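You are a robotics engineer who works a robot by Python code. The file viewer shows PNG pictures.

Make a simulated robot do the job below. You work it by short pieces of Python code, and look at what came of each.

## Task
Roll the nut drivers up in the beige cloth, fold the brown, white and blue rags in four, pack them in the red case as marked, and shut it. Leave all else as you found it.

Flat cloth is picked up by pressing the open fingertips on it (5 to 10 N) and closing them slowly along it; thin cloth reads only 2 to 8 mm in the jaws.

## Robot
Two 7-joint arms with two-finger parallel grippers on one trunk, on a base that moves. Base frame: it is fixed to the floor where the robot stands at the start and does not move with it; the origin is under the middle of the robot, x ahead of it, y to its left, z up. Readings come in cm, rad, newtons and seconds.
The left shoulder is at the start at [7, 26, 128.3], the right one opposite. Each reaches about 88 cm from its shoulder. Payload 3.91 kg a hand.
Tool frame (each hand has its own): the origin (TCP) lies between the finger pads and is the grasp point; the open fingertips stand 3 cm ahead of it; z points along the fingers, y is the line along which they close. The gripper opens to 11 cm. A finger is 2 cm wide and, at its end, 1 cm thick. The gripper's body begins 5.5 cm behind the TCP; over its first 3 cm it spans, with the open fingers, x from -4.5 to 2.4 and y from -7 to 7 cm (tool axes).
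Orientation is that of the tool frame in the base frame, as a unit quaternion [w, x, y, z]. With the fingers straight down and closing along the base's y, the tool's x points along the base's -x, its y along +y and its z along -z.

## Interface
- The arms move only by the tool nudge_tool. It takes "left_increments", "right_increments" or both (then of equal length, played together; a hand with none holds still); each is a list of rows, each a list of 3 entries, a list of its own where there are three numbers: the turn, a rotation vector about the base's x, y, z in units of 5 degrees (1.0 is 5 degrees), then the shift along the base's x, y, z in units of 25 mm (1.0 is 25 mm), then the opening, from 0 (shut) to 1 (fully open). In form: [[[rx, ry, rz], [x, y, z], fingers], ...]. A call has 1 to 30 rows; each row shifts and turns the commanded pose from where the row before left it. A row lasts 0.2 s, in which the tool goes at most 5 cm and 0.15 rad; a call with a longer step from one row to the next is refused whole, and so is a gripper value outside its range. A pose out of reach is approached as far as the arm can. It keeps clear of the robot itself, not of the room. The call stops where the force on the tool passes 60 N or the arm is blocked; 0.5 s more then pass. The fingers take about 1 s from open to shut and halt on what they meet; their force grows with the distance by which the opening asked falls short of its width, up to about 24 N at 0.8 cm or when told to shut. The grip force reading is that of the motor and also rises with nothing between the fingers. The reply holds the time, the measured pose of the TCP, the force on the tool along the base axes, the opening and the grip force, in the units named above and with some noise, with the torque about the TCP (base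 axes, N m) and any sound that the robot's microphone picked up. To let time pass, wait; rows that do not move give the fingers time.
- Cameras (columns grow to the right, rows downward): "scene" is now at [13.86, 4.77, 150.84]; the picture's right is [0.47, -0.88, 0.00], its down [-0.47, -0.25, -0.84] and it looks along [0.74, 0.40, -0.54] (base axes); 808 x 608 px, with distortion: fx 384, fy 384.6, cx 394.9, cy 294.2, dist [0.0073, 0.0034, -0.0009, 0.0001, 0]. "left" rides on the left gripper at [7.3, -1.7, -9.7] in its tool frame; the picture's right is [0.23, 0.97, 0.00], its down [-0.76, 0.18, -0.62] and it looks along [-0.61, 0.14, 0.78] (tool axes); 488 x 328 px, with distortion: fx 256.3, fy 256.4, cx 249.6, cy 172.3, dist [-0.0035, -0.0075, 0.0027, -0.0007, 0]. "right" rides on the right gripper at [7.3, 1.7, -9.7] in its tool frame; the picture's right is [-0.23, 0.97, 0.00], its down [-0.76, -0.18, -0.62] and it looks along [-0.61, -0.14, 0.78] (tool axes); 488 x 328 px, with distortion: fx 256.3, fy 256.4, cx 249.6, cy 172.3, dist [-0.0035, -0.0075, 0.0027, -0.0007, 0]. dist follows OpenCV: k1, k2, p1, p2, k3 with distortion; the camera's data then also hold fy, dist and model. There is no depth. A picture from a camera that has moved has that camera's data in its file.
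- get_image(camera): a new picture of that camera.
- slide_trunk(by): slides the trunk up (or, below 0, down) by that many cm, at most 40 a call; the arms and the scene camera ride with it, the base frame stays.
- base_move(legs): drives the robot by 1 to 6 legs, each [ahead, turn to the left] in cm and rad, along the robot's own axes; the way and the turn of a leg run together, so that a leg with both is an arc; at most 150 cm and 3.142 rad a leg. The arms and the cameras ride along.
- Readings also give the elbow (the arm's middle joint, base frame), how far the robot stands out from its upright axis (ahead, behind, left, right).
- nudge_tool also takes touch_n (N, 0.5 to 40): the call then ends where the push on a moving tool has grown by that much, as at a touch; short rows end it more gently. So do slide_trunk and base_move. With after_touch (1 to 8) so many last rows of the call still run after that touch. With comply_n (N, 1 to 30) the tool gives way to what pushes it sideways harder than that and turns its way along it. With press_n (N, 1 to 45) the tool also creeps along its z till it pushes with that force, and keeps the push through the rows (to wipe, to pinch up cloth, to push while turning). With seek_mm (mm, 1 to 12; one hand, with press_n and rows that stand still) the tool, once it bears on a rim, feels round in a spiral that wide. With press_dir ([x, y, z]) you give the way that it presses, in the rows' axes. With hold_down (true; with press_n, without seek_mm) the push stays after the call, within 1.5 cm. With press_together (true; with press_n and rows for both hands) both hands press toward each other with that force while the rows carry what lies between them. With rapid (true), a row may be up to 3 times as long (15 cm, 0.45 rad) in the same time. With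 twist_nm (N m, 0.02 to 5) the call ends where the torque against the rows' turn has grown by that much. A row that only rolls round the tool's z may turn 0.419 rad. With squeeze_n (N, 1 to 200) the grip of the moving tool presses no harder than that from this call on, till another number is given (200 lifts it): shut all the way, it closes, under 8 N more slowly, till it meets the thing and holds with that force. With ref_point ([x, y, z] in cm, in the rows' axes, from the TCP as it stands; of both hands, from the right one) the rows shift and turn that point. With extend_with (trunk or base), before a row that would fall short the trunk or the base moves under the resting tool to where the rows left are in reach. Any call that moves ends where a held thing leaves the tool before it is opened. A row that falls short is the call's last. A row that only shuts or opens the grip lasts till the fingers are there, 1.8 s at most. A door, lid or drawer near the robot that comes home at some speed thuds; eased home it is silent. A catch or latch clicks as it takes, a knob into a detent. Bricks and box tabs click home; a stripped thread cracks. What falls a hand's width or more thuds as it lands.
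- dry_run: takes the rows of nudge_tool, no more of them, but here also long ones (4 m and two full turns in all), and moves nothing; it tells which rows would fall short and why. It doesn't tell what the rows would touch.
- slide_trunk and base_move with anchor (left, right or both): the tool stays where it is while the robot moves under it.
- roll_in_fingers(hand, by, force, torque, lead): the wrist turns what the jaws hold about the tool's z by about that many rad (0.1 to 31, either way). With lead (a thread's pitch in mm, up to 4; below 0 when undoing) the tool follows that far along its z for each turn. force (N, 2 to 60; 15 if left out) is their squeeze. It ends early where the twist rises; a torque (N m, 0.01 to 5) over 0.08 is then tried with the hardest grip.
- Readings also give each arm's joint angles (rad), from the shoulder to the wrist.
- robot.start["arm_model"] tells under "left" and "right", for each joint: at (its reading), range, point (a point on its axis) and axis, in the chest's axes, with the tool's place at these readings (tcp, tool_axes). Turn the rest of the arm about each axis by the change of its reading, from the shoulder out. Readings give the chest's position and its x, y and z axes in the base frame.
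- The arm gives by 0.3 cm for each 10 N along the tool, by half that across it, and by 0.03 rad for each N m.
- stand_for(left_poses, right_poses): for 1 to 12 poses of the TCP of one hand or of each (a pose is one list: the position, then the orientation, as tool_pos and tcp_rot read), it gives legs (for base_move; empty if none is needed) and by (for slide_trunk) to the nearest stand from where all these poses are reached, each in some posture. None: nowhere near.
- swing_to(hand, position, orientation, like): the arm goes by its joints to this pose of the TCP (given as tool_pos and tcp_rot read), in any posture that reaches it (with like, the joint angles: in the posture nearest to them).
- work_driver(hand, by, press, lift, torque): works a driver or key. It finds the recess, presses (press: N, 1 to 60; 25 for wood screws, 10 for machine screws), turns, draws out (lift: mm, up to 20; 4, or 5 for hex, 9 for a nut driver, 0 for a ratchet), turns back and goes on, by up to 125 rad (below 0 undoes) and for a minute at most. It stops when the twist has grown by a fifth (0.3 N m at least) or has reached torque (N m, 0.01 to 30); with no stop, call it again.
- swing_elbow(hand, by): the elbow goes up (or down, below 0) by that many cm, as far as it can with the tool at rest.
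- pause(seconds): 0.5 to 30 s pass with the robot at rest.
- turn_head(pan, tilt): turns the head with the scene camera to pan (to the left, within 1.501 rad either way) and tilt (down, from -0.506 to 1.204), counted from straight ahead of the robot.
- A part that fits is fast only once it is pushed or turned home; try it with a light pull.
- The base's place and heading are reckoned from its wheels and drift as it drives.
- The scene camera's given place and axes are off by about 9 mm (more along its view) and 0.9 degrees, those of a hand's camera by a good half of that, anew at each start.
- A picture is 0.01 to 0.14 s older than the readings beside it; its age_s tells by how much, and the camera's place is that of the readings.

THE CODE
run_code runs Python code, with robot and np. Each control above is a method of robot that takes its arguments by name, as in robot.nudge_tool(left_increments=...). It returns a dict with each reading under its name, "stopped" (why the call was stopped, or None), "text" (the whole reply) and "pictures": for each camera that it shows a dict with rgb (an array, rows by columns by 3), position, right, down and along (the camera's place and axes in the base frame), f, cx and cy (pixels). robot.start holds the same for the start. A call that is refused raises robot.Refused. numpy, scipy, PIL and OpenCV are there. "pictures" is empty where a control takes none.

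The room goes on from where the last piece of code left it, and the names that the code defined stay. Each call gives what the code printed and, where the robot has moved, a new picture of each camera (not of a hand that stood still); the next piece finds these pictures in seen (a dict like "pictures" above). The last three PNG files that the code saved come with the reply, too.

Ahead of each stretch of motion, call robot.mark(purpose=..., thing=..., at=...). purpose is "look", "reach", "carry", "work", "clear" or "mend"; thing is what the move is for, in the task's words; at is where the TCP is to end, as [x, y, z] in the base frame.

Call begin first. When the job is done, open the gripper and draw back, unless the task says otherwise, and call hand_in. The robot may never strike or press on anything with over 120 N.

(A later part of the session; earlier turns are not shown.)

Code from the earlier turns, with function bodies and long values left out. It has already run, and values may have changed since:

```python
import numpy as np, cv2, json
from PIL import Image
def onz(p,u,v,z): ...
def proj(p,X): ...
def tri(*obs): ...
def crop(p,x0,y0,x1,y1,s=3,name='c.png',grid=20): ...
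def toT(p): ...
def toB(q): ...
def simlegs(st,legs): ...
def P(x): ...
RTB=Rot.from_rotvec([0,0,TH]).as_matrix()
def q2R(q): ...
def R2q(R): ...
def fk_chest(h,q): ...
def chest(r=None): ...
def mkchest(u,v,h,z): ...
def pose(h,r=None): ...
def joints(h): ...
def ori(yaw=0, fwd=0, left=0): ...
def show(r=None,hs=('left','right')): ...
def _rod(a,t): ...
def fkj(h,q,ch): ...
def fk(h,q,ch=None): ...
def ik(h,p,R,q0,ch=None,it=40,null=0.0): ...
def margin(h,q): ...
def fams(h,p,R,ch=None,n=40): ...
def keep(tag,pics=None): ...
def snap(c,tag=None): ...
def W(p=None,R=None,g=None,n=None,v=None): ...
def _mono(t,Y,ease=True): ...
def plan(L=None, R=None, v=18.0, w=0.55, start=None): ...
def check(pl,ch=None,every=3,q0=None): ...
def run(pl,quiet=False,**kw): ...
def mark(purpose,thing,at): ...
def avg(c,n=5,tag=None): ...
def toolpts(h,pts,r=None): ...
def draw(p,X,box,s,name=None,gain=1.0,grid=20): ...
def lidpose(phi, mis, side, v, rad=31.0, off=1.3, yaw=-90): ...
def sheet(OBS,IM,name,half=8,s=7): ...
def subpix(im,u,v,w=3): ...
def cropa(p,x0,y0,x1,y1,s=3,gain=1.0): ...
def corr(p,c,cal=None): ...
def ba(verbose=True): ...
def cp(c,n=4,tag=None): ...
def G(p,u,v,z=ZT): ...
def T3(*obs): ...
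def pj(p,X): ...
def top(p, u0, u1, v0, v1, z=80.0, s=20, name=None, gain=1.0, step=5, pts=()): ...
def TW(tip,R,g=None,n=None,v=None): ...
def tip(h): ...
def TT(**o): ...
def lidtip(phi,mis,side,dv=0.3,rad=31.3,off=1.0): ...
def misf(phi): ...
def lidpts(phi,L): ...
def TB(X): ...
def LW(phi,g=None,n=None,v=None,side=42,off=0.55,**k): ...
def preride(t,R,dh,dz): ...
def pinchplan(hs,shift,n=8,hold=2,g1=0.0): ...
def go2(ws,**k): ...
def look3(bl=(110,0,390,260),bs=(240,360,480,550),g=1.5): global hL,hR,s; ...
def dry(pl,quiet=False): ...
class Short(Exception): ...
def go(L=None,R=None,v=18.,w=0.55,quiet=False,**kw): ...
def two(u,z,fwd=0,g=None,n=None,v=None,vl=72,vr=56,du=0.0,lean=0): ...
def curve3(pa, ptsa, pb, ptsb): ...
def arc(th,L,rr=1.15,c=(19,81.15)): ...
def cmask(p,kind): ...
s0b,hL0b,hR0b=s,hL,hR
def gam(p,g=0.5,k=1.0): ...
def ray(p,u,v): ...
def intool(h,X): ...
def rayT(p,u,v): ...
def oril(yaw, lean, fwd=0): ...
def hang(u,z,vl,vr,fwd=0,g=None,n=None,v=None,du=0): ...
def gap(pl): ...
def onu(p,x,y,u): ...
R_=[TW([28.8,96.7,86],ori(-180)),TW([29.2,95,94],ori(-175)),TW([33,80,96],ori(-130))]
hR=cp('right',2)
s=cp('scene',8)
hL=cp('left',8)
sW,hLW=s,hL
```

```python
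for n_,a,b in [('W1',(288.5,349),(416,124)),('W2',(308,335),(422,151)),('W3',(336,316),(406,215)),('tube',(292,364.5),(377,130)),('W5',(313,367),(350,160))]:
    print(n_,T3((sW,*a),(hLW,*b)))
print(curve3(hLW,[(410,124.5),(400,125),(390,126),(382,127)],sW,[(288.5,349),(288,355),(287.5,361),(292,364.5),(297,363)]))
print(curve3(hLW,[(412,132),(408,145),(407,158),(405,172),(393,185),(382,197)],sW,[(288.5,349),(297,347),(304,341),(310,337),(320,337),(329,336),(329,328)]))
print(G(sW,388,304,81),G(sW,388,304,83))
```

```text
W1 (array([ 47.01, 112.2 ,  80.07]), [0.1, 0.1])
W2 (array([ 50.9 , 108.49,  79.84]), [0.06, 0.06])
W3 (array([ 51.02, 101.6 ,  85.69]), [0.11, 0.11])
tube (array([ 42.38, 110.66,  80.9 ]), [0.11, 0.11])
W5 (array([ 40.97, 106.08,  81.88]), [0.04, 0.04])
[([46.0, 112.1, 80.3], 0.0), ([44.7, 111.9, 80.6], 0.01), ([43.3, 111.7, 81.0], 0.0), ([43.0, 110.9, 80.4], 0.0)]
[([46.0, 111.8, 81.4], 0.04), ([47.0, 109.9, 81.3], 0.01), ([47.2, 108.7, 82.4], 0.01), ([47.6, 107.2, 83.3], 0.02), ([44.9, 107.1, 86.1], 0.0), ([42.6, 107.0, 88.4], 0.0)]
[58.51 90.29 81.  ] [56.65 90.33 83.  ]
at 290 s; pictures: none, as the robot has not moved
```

```python
mark('carry','brown rag',[24.3,58.5,84])
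R_=[TW([35.5,67,97.5],ori(-100)),TW([40,58.7,94],ori(-90,3)),TW([38.5,58.5,91.6],ori(-90,7),n=2),TW([33.5,58.5,88.8],ori(-90,13),n=3),TW([28,58.5,83.6],ori(-90,21),n=4),TW([25.7,58.5,81.4],ori(-90,24),n=3)]
L=[TW([33,114,95],ori(270,0,-6),8),TW([43,111,94],ori(270,0,-2),10.5),TW([46,110,93.3],ori(270),11),TW([47.5,109.5,93],ori(270),11)]
pl=plan(L,R_,v=15,w=0.55);check(pl)
r=go(L,R_,v=15,w=0.55)
hL=cp('left',8);hR=cp('right',3);s=cp('scene',4)
top(s,15,48,45,80,80.6,26,'a.png',1.5)
draw(hL,[],(110,10,390,240),5,'b.png',1.4,10)
```

```text
left rows 21 worst (np.float64(0.0), 21) min margin 0.25 q end [ 1.65  0.24 -2.03  1.06 -1.22  0.27  0.91] elbow [ 20. 122. 129.] [ 28. 142. 132.]
right rows 21 worst (np.float64(0.0), 21) min margin 0.32 q end [ 1.15  0.96 -1.79  2.1  -0.85 -0.83 -2.33] elbow [  8.  36. 117.] [ 25.  60. 136.]
t 295.1 stopped None base [-17.8  92.3] -0.052 chest z 127.95
left [ 47.44 109.47  95.96] z [-0. -0. -1.] y [ 1. -0. -0.] F [ 0.7  0.  -0.3] open 11.0 gf 0.2 q [ 1.71  0.22 -2.19  1.12 -1.08  0.37  1.  ] elb [ 28. 122. 131.]
right [24.5  58.44 84.14] z [ 0.41 -0.01 -0.91] y [ 0.91 -0.    0.41] F [ 0.3 -0.1  1.7] open 0.33 gf 24.3 q [ 1.39  0.88 -2.16  2.1  -0.68 -0.8  -2.25] elb [ 12.  37. 122.]
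["left joints allow a turn about the tool's z of: [4.189, -2.269]", "right joints allow a turn about the tool's z of: [5.411, -0.873]"]
at 295 s; pictures: scene, right, left, a.png, b.png
```

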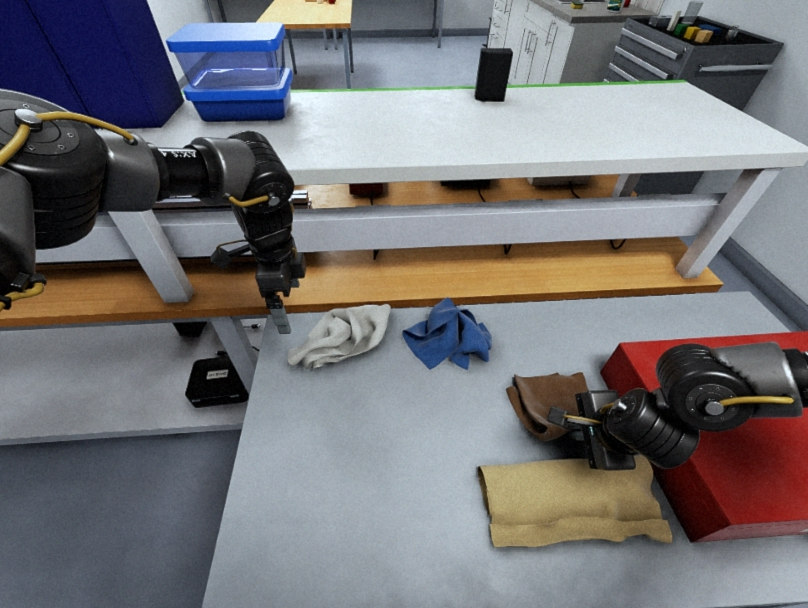

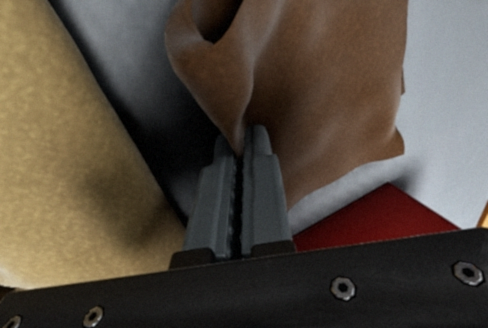

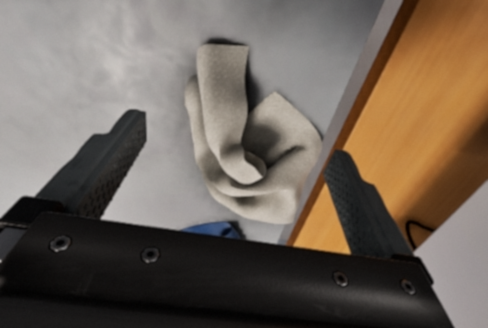

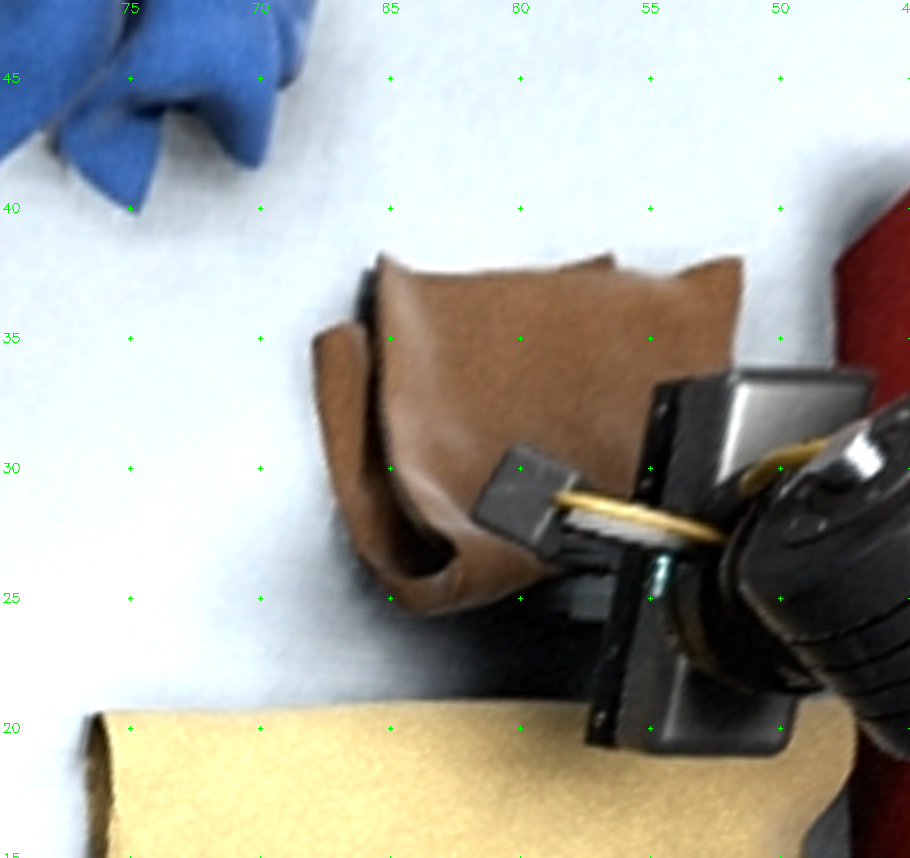

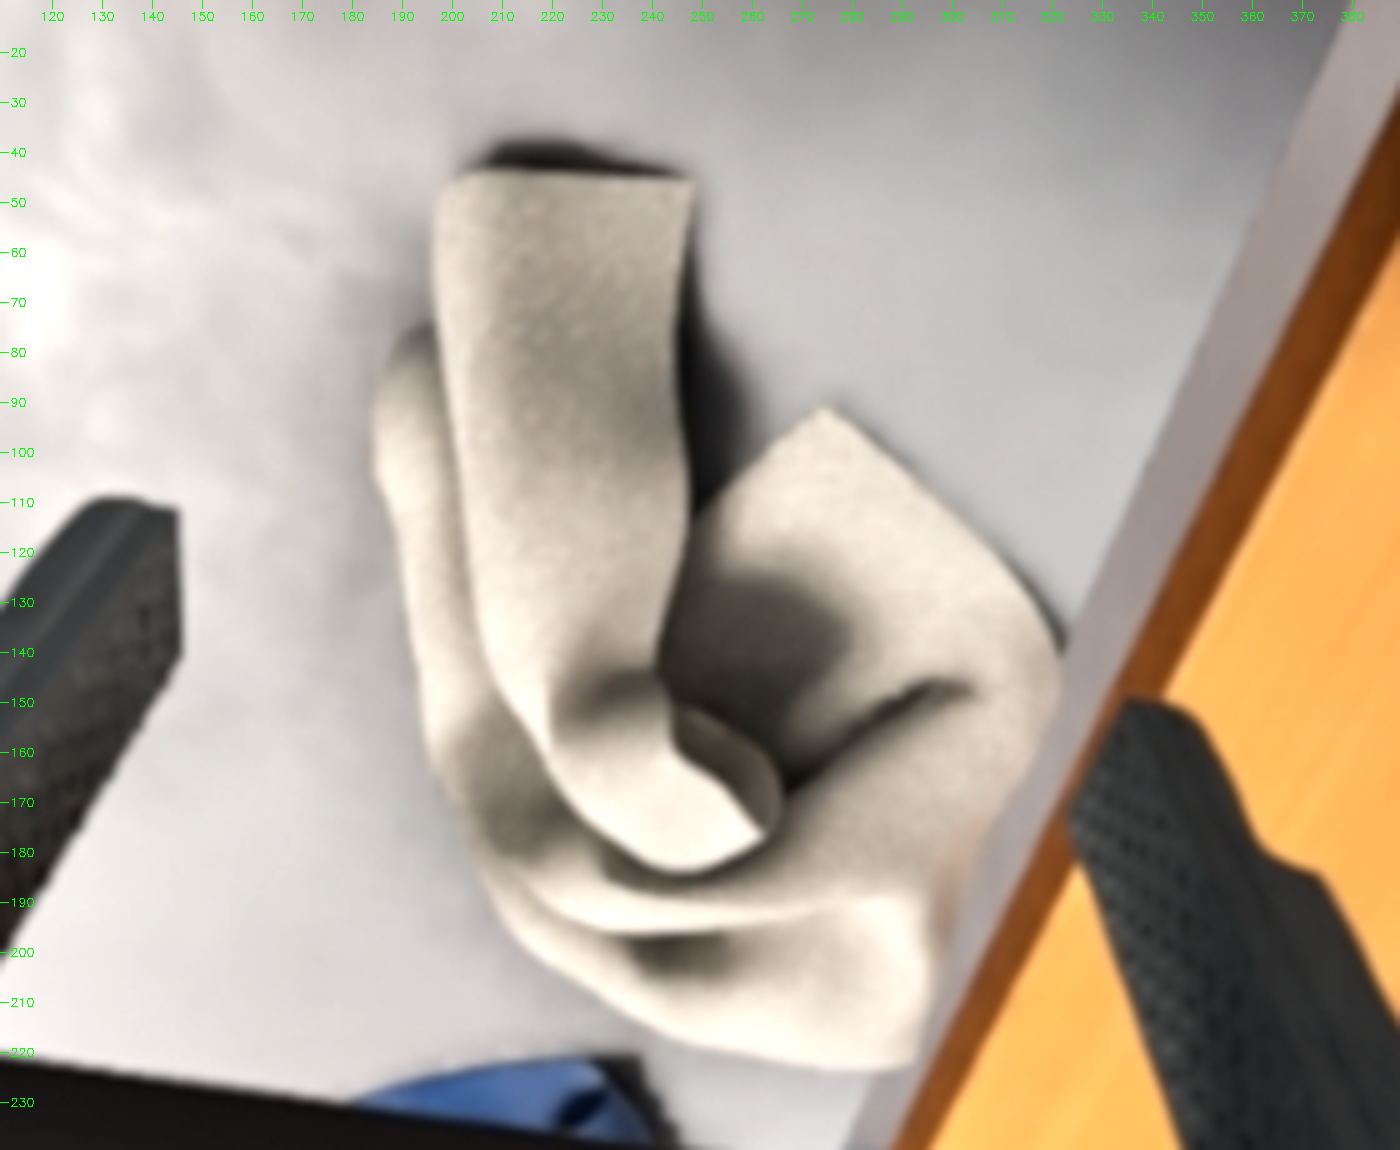

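```python
hR=cp('right',6);s=cp('scene',8);hLW2=hL
draw(s,[],(495,360,615,460),9,'a.png',1.8,10)
draw(gam(hR,0.7,1.4),[],(150,0,430,240),4,'b.png')
```

```text
at 295 s; pictures: a.png, b.png
```

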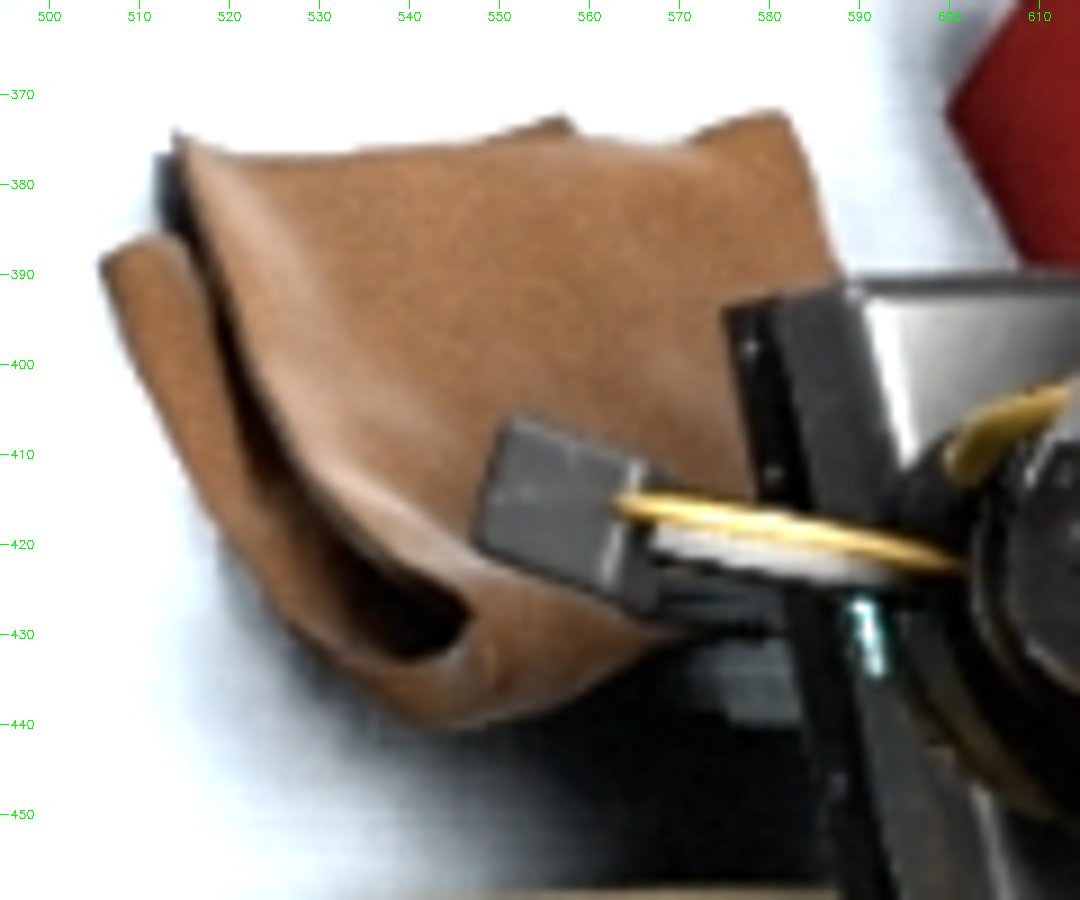

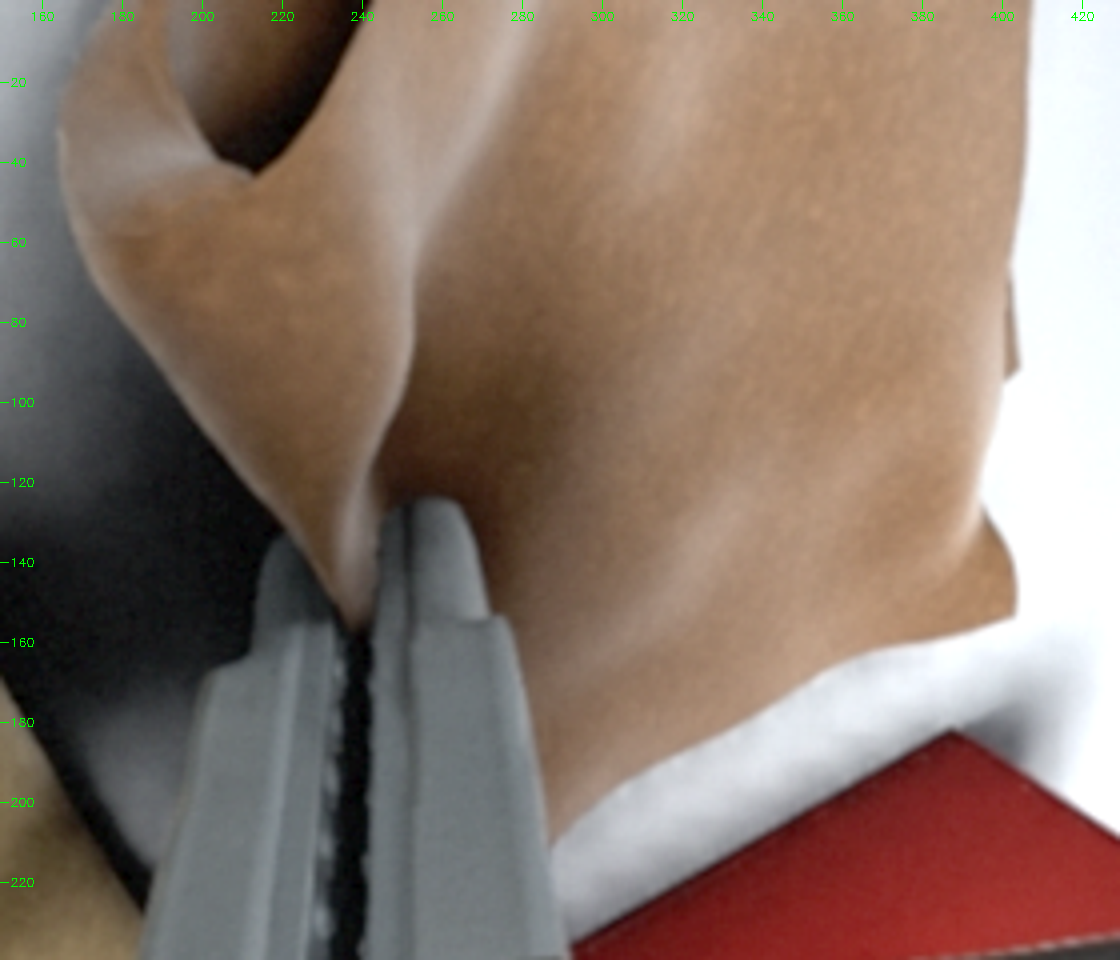

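```python
mark('mend','brown rag',[24.3,58.5,84])
R_=[TW([31,58.5,87.5],ori(-90,16)),TW([38,58.5,93],ori(-90,6)),TW([41.5,58.5,94.2],ori(-90,3),n=3)]
r=go(None,R_,v=13,w=0.55)
hR=cp('right',2);s=cp('scene',2)
draw(s,[],(500,280,620,400),8,'a.png',1.8,10)
draw(gam(hR,0.7,1.4),[],(120,0,360,240),4,'b.png')
```

```text
t 297.7 stopped None base [-17.8  92.3] -0.052 chest z 128.07
right [41.43 58.57 97.25] z [ 0.05  0.   -1.  ] y [1.   0.   0.05] F [0.4 0.4 0. ] open 0.33 gf 23.8 q [ 1.73  0.54 -2.08  1.4  -1.14  0.17 -2.32] elb [ 21.  47. 132.]
["right joints allow a turn about the tool's z of: [5.411, -0.873]"]
at 298 s; pictures: scene, right, a.png, b.png
```

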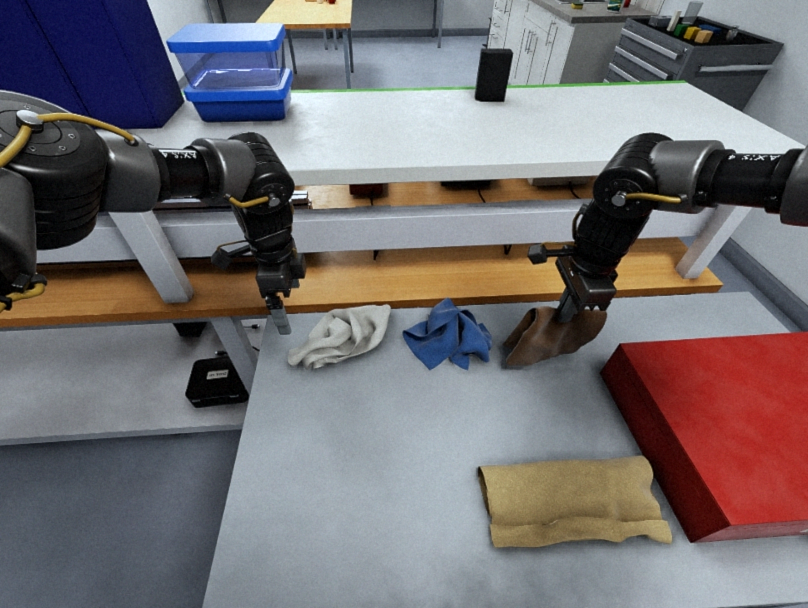

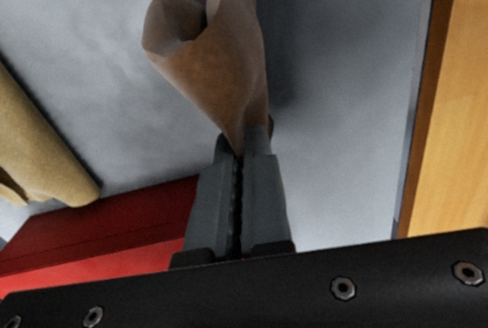

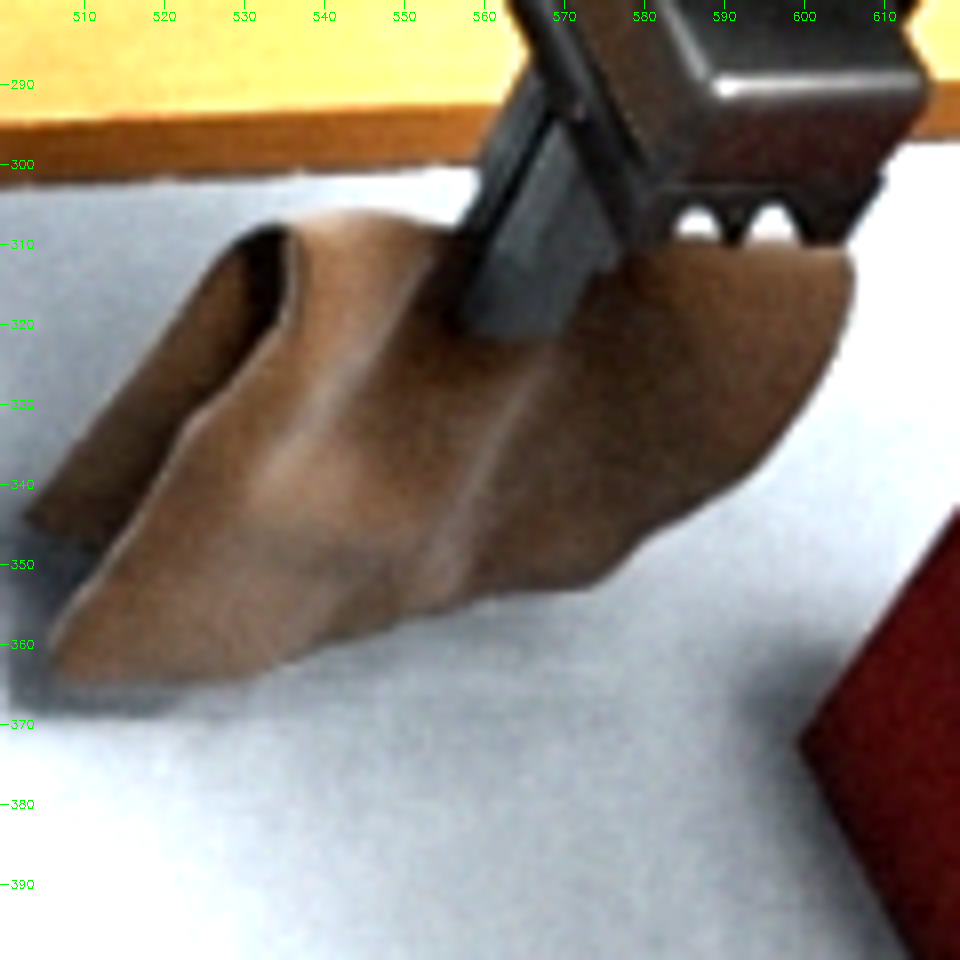

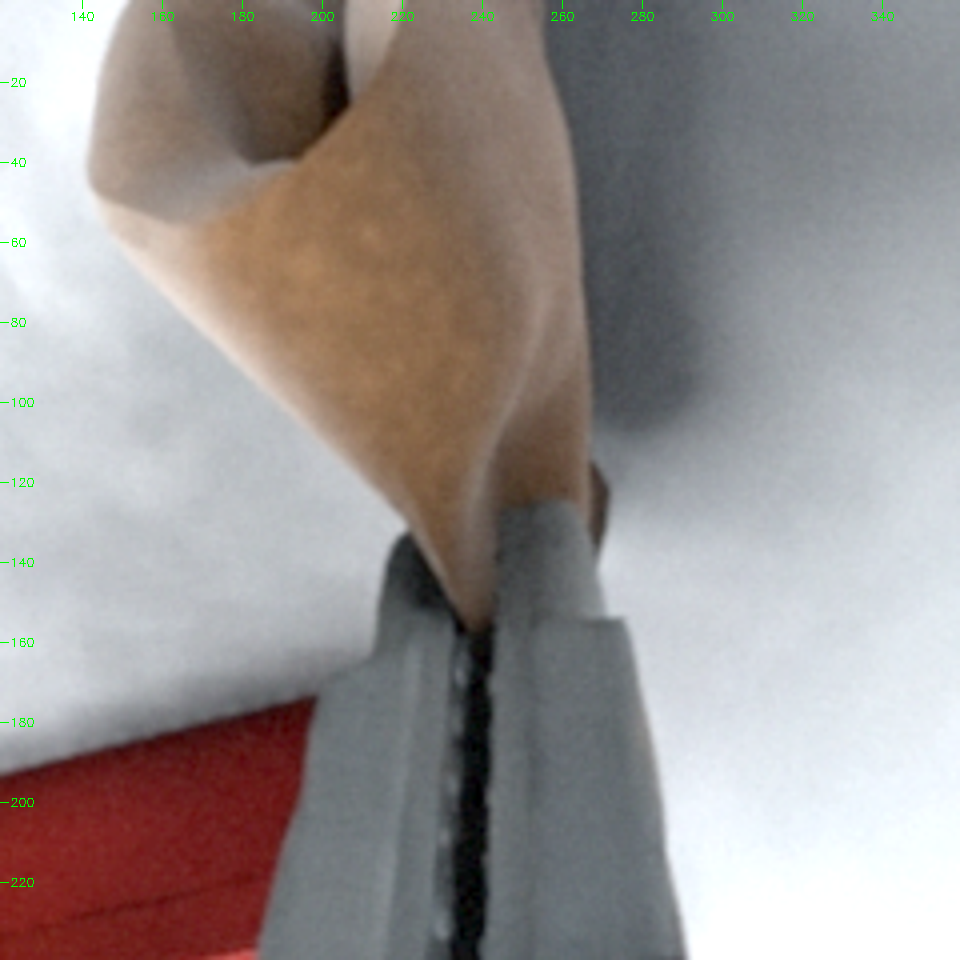

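```python
R_=[TW([43,58.5,92],ori(-90,3),n=3),TW([41.5,58.5,90.6],ori(-90,4),n=2),TW([34.5,58.5,89.6],ori(-90,10),n=5),TW([28.3,58.5,84.2],ori(-90,20),n=5),TW([25.7,58.5,81.5],ori(-90,24),n=3)]
r=go(None,R_,v=13,w=0.55)
hR=cp('right',3);s=cp('scene',4)
draw(s,[],(495,360,615,460),9,'a.png',1.8,10)
draw(gam(hR,0.7,1.4),[],(150,0,430,240),3,'b.png')
```

```text
t 302.2 stopped None base [-17.8  92.3] -0.052 chest z 127.92
right [24.44 58.44 84.19] z [ 0.41  0.   -0.91] y [0.91 0.01 0.41] F [ 0.4 -0.1  1.5] open 0.33 gf 24.1 q [ 1.38  0.89 -2.15  2.1  -0.68 -0.8  -2.27] elb [ 12.  37. 121.]
["right joints allow a turn about the tool's z of: [5.411, -0.698]"]
at 302 s; pictures: scene, right, a.png, b.png
```

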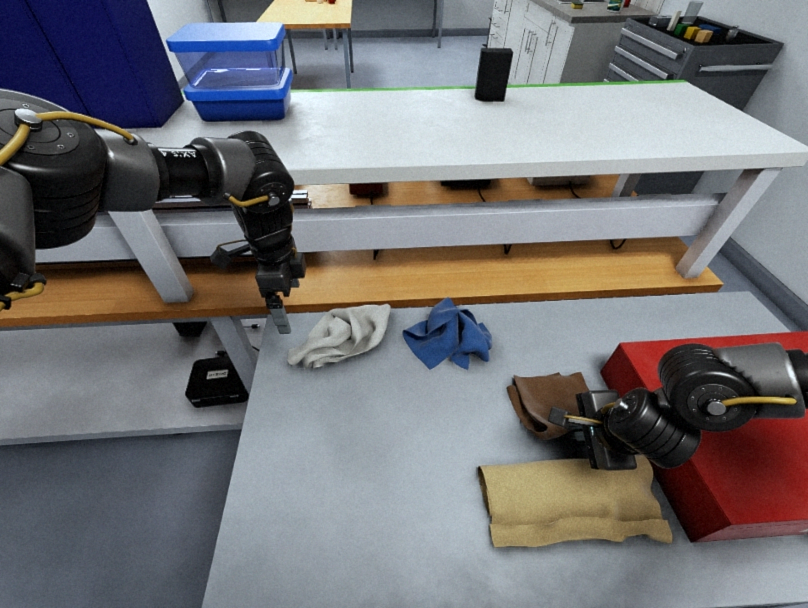

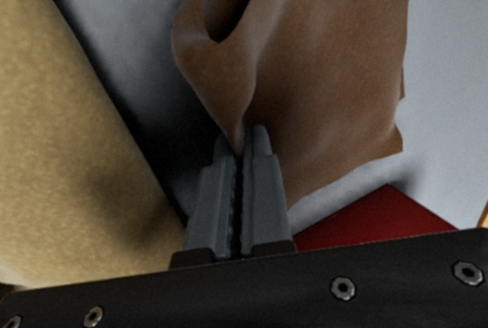

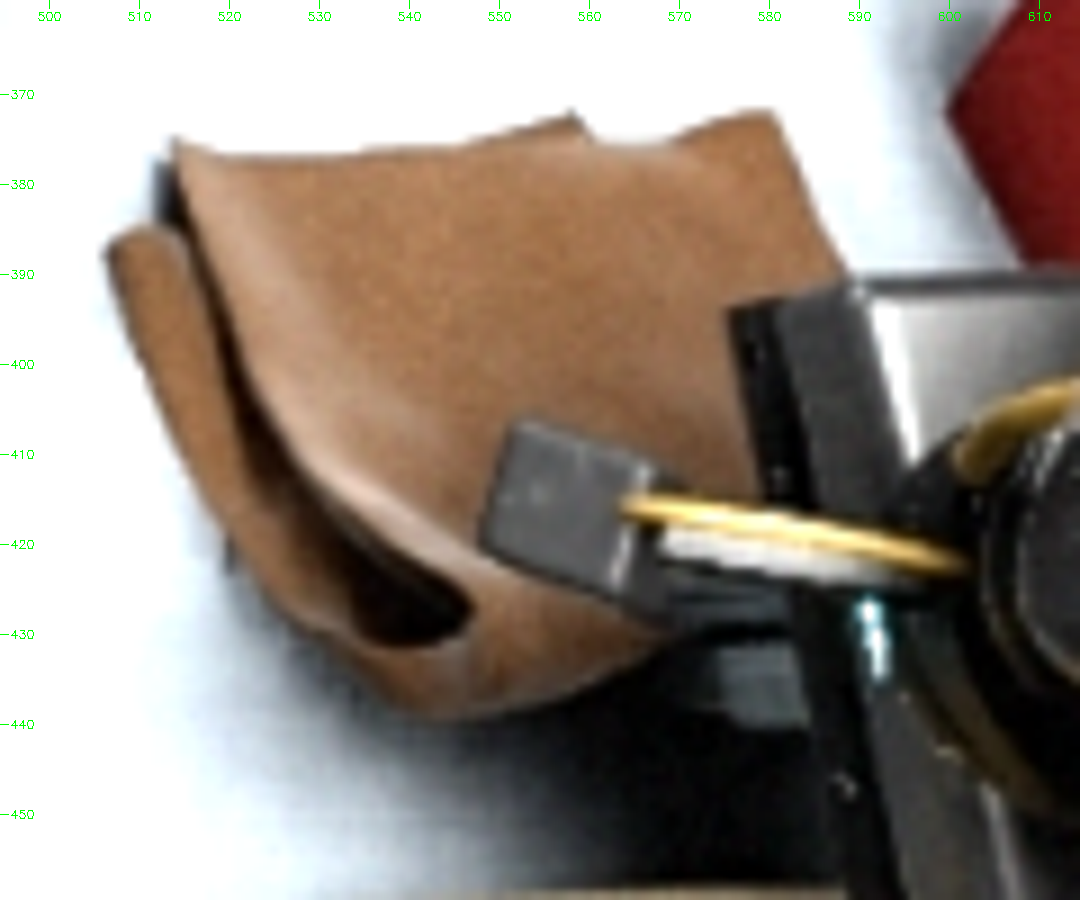

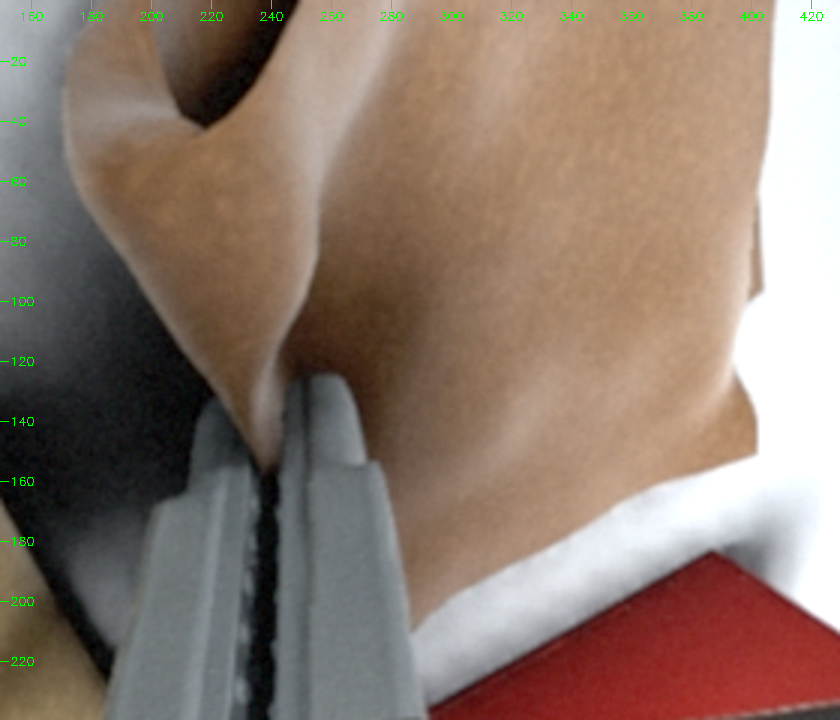

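```python
for px in [(605,312),(593,338),(572,353),(556,355),(531,364),(505,362),(503,344),(534,308)]:
    print(px,[onu(s,*px,u).tolist() for u in (38,41.5,44)])
print(T3((s,558.5,372.5),(hR,404,97)),T3((s,580,372),(hR,402,151)))
print([G(s,*px,80.5) for px in [(507,387),(514,375)]])
```

```text
(605, 312) [[38.0, 54.02, 99.02], [41.5, 50.87, 94.95], [44.0, 48.62, 92.05]]
(593, 338) [[38.0, 53.43, 91.91], [41.5, 50.23, 87.24], [44.0, 47.94, 83.91]]
(572, 353) [[38.0, 55.83, 87.45], [41.5, 52.82, 82.41], [44.0, 50.68, 78.8]]
(556, 355) [[38.0, 58.78, 87.01], [41.5, 56.02, 81.92], [44.0, 54.05, 78.28]]
(531, 364) [[38.0, 62.92, 84.29], [41.5, 60.51, 78.98], [44.0, 58.79, 75.2]]
(505, 362) [[38.0, 68.28, 85.34], [41.5, 66.31, 80.12], [44.0, 64.91, 76.39]]
(503, 344) [[38.0, 69.86, 91.18], [41.5, 68.02, 86.44], [44.0, 66.72, 83.05]]
(534, 308) [[38.0, 66.62, 100.71], [41.5, 64.52, 96.78], [44.0, 63.02, 93.97]]
(array([38.22, 56.12, 80.44]), [0.07, 0.07]) (array([37.34, 52.44, 81.65]), [0.07, 0.07])
[array([35.39, 67.54, 80.5 ]), array([38.05, 65.43, 80.5 ])]
at 302 s; pictures: none, as the robot has not moved
```

```python
mark('reach','white rag',[45.3,108.3,83.4])
R_=[TW([25.4,58.5,82.1],ori(-90,24),4.4,n=4),TW([23.3,58.5,86.5],ori(-90,22),4.6,n=3),TW([25,63,93],ori(-95,10,12),4.6,n=4)]
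L=[TW([46,108.8,88],ori(250),3,n=4),TW([45.4,108.3,84],ori(235),0,n=3),TW([45.3,108.3,80.9],ori(230),0,n=4)]
r=go(L,R_,v=12,w=0.55)
hL=cp('left',3);hR=cp('right',3);s=cp('scene',4)
top(s,15,48,45,80,80.6,26,'a.png',1.5)
draw(hL,[],(110,10,390,240),4,'b.png',1.4,10)
```

```text
t 304.9 stopped None base [-17.8  92.3] -0.052 chest z 127.96
left [ 45.37 108.3   83.92] z [ 0.    0.01 -1.  ] y [ 0.77 -0.64 -0.01] F [0.7 0.  0.4] open 0.0 gf 17.7 q [ 1.48  0.16 -2.2   1.   -0.97  0.24  0.3 ] elb [ 28. 120. 123.]
right [24.42 62.4  95.88] z [ 0.18  0.21 -0.96] y [ 0.98 -0.11  0.16] F [1.1 0.7 0.8] open 4.64 gf 0.1 q [ 1.71  0.91 -2.06  2.22 -0.94 -0.24 -1.89] elb [ 12.  37. 130.]
["left joints allow a turn about the tool's z of: [3.491, -3.142]", "right joints allow a turn about the tool's z of: [4.887, -1.047]"]
at 305 s; pictures: scene, right, left, a.png, b.png
```

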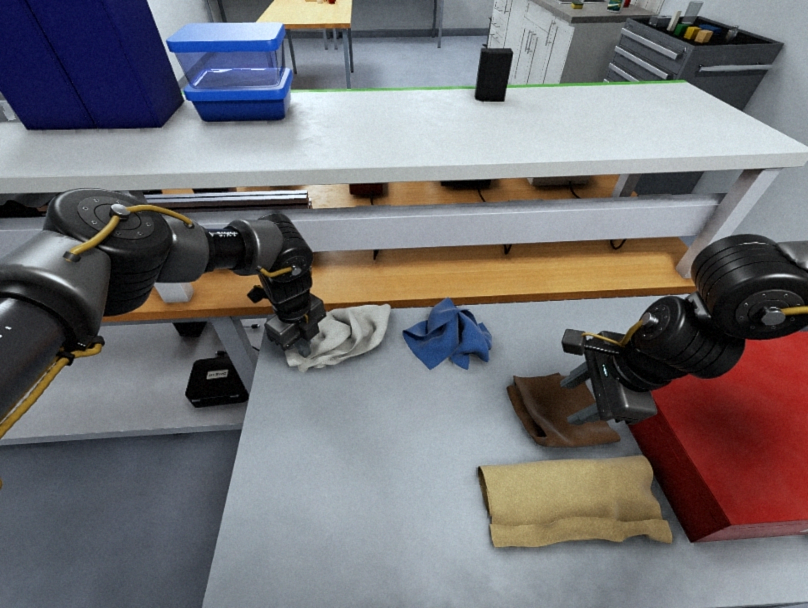

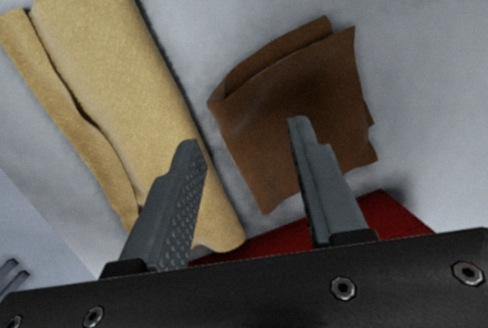

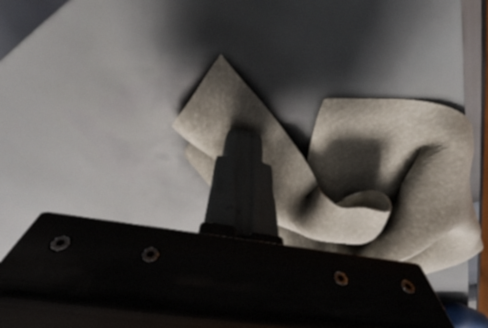

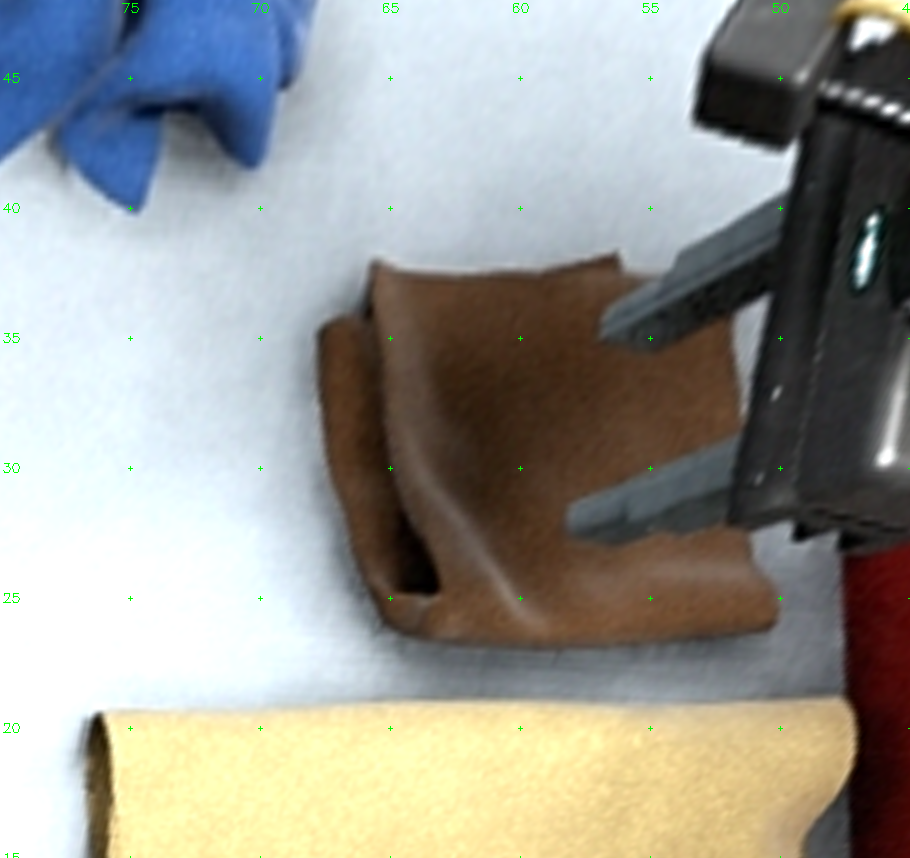

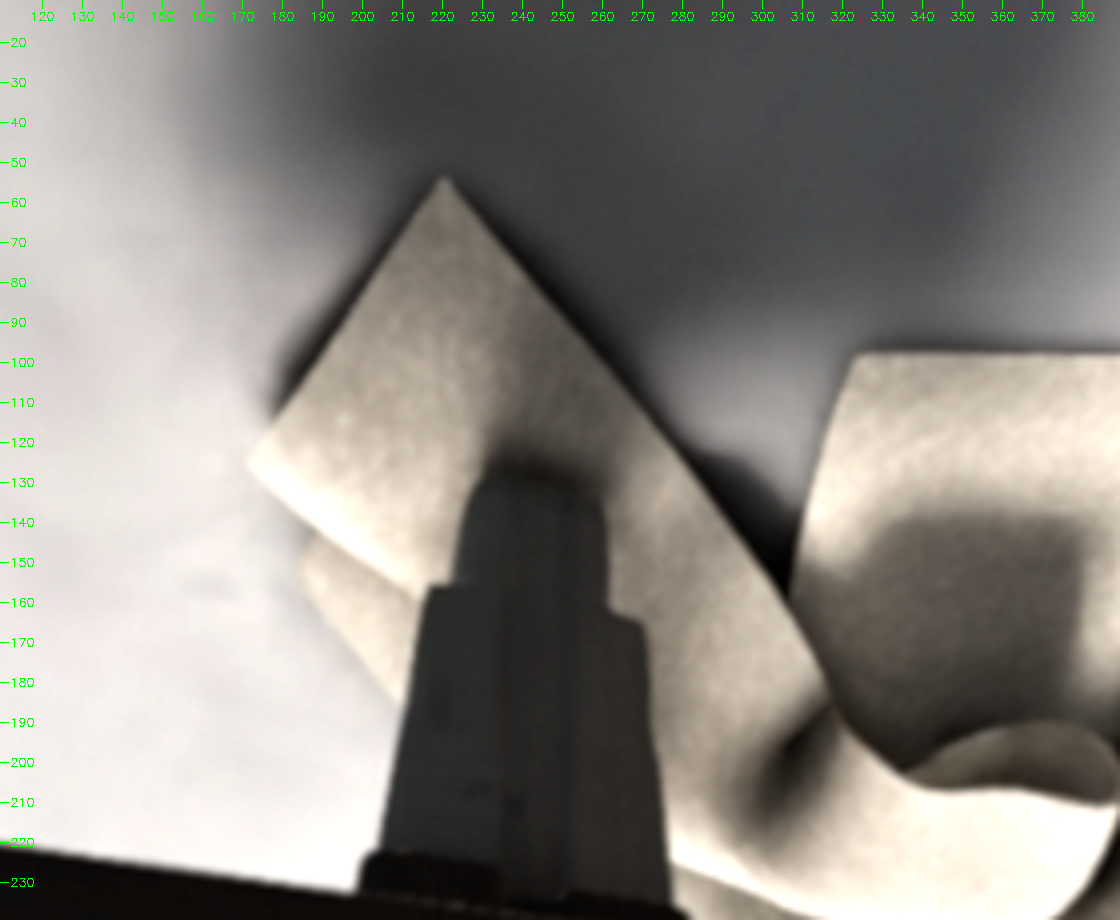

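```python
print(G(hL,220,53,80.4))
mark('work','white rag',[40,116.7,83.4])
def slideplan(h,d,n,hold=2,g=0.0):
    w_=np.sin(np.linspace(0.5,np.pi-0.5,n));w_/=w_.sum()
    return {h:dict(rows=[[[0,0,0],[0,0,0],g]]*hold+[[[0,0,0],(RTB@(np.array(d,float)*k)/2.5).tolist(),g] for k in w_])}
r=run(slideplan('left',[-5.3,8.4,0],7,3),press_n=4)
hL=cp('left',3);a=draw(hL,[],(110,10,390,240),3,gain=1.4,grid=10);hLa=hL
t0=tip('left');print(t0)
mark('reach','white rag',[40.5,125.5,83])
L=[TW(t0+[0,0.2,3],ori(228),1.0,n=2),TW([40.3,121,85.5],oril(205,-20),3.5),TW([40.5,123.8,81.7],oril(180,-48),4.5)]
r=go(L,None,v=12,w=0.6)
hL=cp('left');s=cp('scene');Image.fromarray(np.hstack([a,draw(hL,[],(110,10,390,240),3,gain=1.4,grid=10)])).save('b.png')
draw(s,[],(180,290,400,420),6,'a.png',1.1,10)
```

```text
[ 46.68 113.18  80.4 ]
t 307.3 stopped None base [-17.8  92.3] -0.052 chest z 127.97
left [ 40.11 116.64  83.57] z [ 0.  0. -1.] y [ 0.77 -0.64  0.  ] F [ 1.5 -0.9  4.1] open 0.0 gf 18.4 q [ 1.5   0.45 -2.18  1.37 -0.93  0.05  0.31] elb [ 26. 130. 124.]
["left joints allow a turn about the tool's z of: [3.491, -2.967]"]
[ 40.12528108 116.64319298  80.570024  ]
t 310.6 stopped None base [-17.8  92.3] -0.052 chest z 127.96
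left [ 40.46 126.09  83.49] z [-0.   -0.74 -0.67] y [ 0.01 -0.67  0.74] F [-0.1 -0.8 -0.7] open 4.49 gf 0.1 q [ 1.29  0.78 -2.15  1.01 -0.26  0.93 -0.84] elb [ 19. 141. 118.]
["left joints allow a turn about the tool's z of: [2.618, -4.887]"]
at 311 s; pictures: scene, left, b.png, a.png
```

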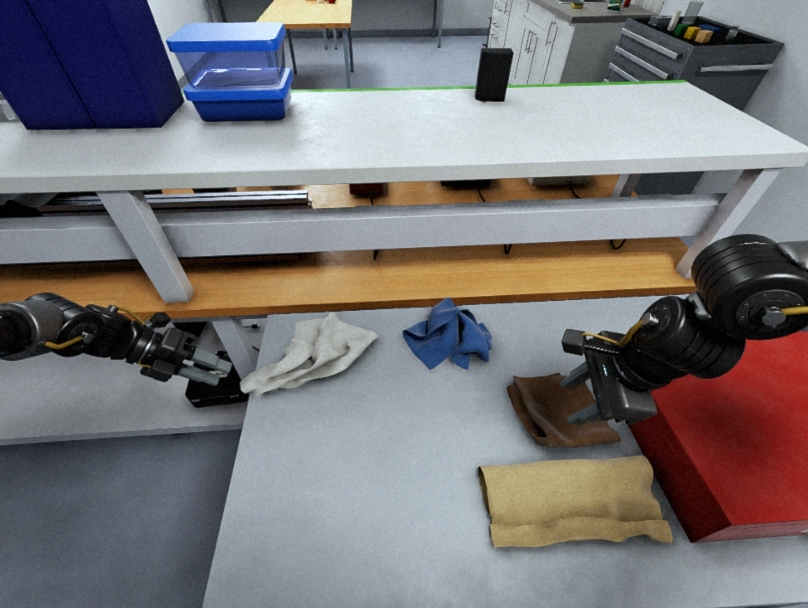

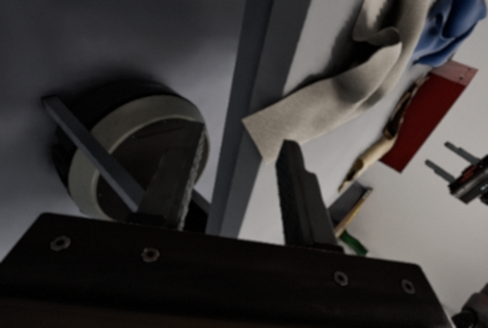

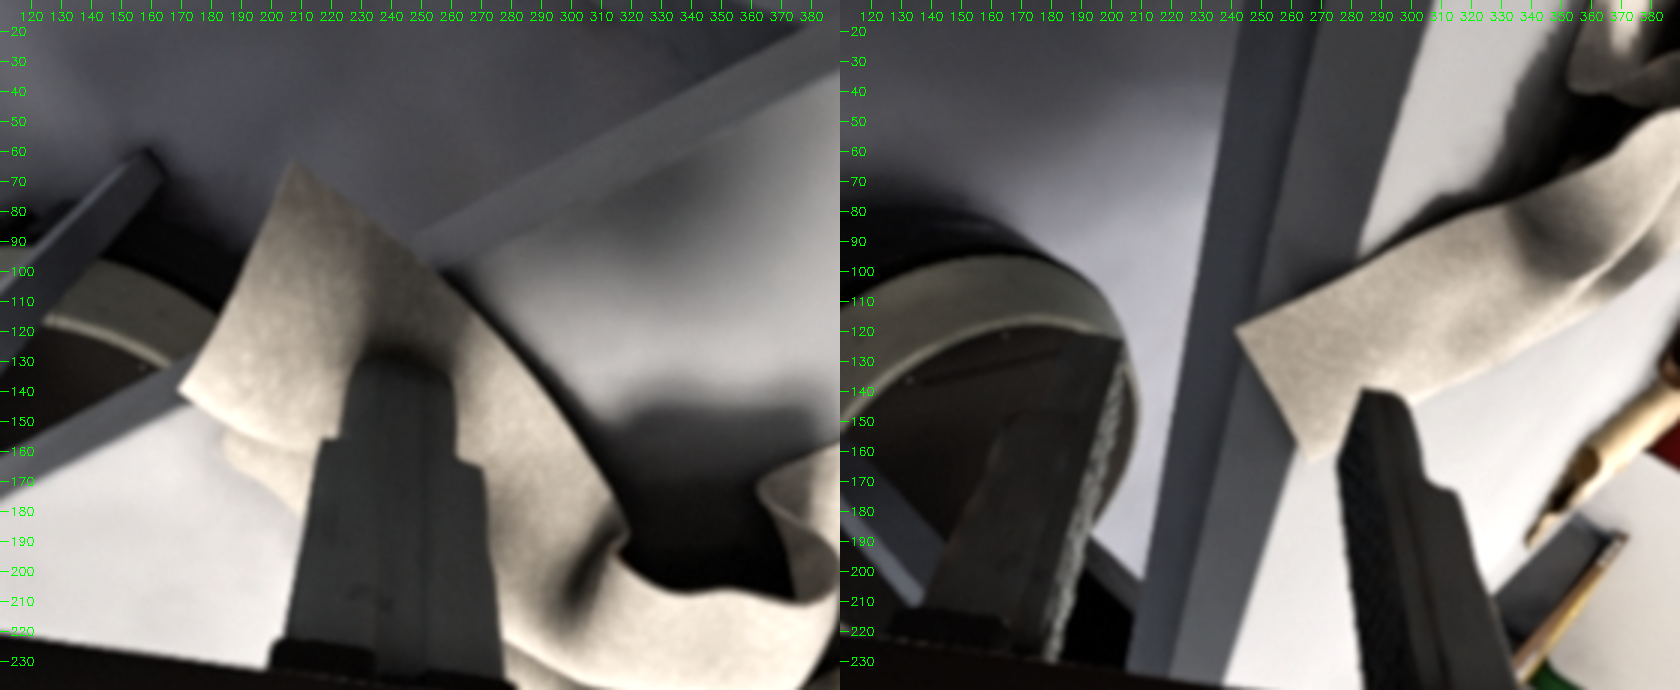

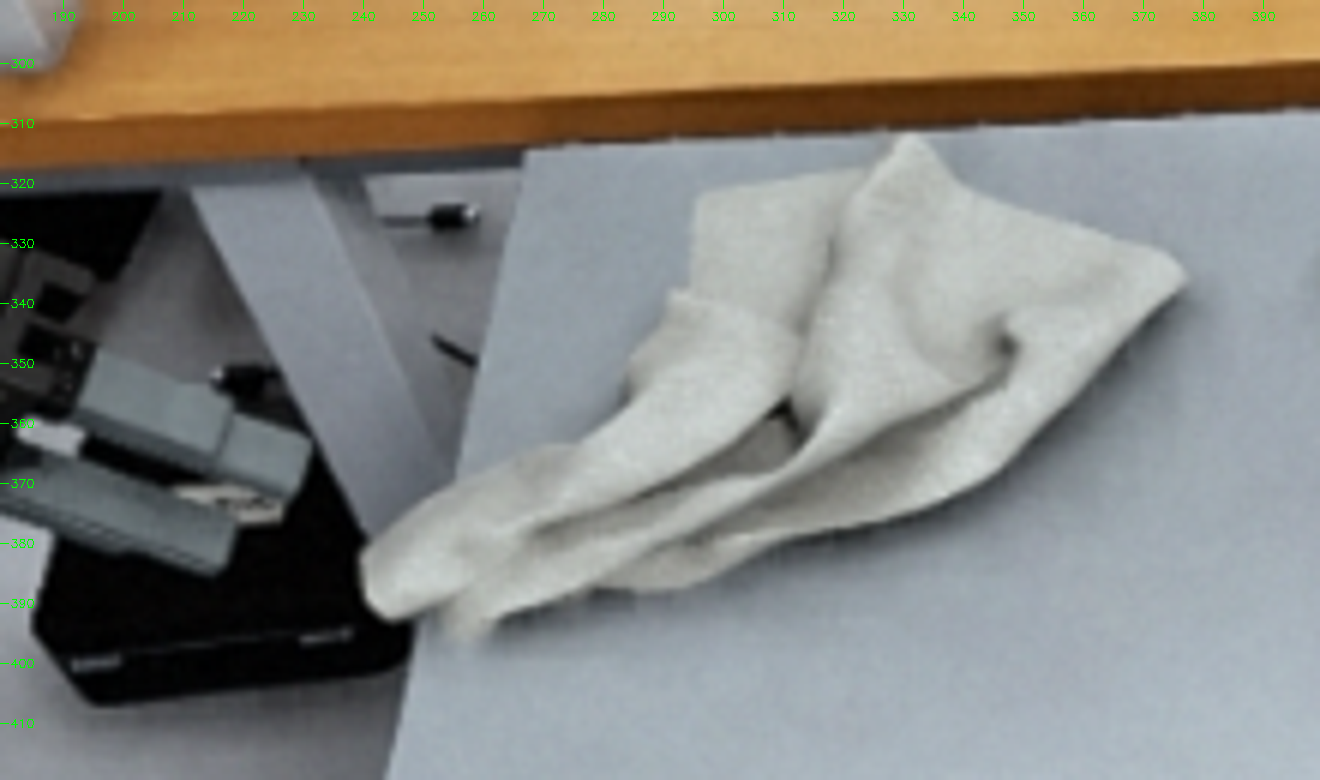

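```python
print(T3((s,239.7,382.5),(hL,241,119)),T3((s,244,393),(hL,266,164)))
print(curve3(hL,[(262,108),(283,95),(310,83),(340,73)],s,[(239.7,382.5),(248,374),(258,368),(270,364),(277,363),(285,355)]))
print(G(hL,283,95,80),G(hL,262,160,80),G(hL,305,5,80),G(s,255,368,80),G(s,248,396,80))
print(G(s,295,322,80.2),G(s,377,335,80.2),G(s,331,312,83))
```

```text
(array([ 40.11, 121.29,  78.89]), [0.08, 0.08]) (array([ 36.47, 119.1 ,  80.8 ]), [0.05, 0.05])
[([41.1, 120.1, 79.6], 0.01), ([42.1, 118.5, 80.0], 0.0), ([42.9, 116.1, 80.5], 0.02), ([43.8, 113.1, 81.3], 0.01)]
[ 42.09 118.5   80.  ] [ 36.15 118.48  80.  ] [ 47.68 119.28  80.  ] [ 42.66 118.49  80.  ] [ 36.2  118.52  80.  ]
[ 54.67 111.82  80.2 ] [49.97 93.06 80.2 ] [ 54.83 103.27  83.  ]
at 311 s; pictures: none, as the robot has not moved
```

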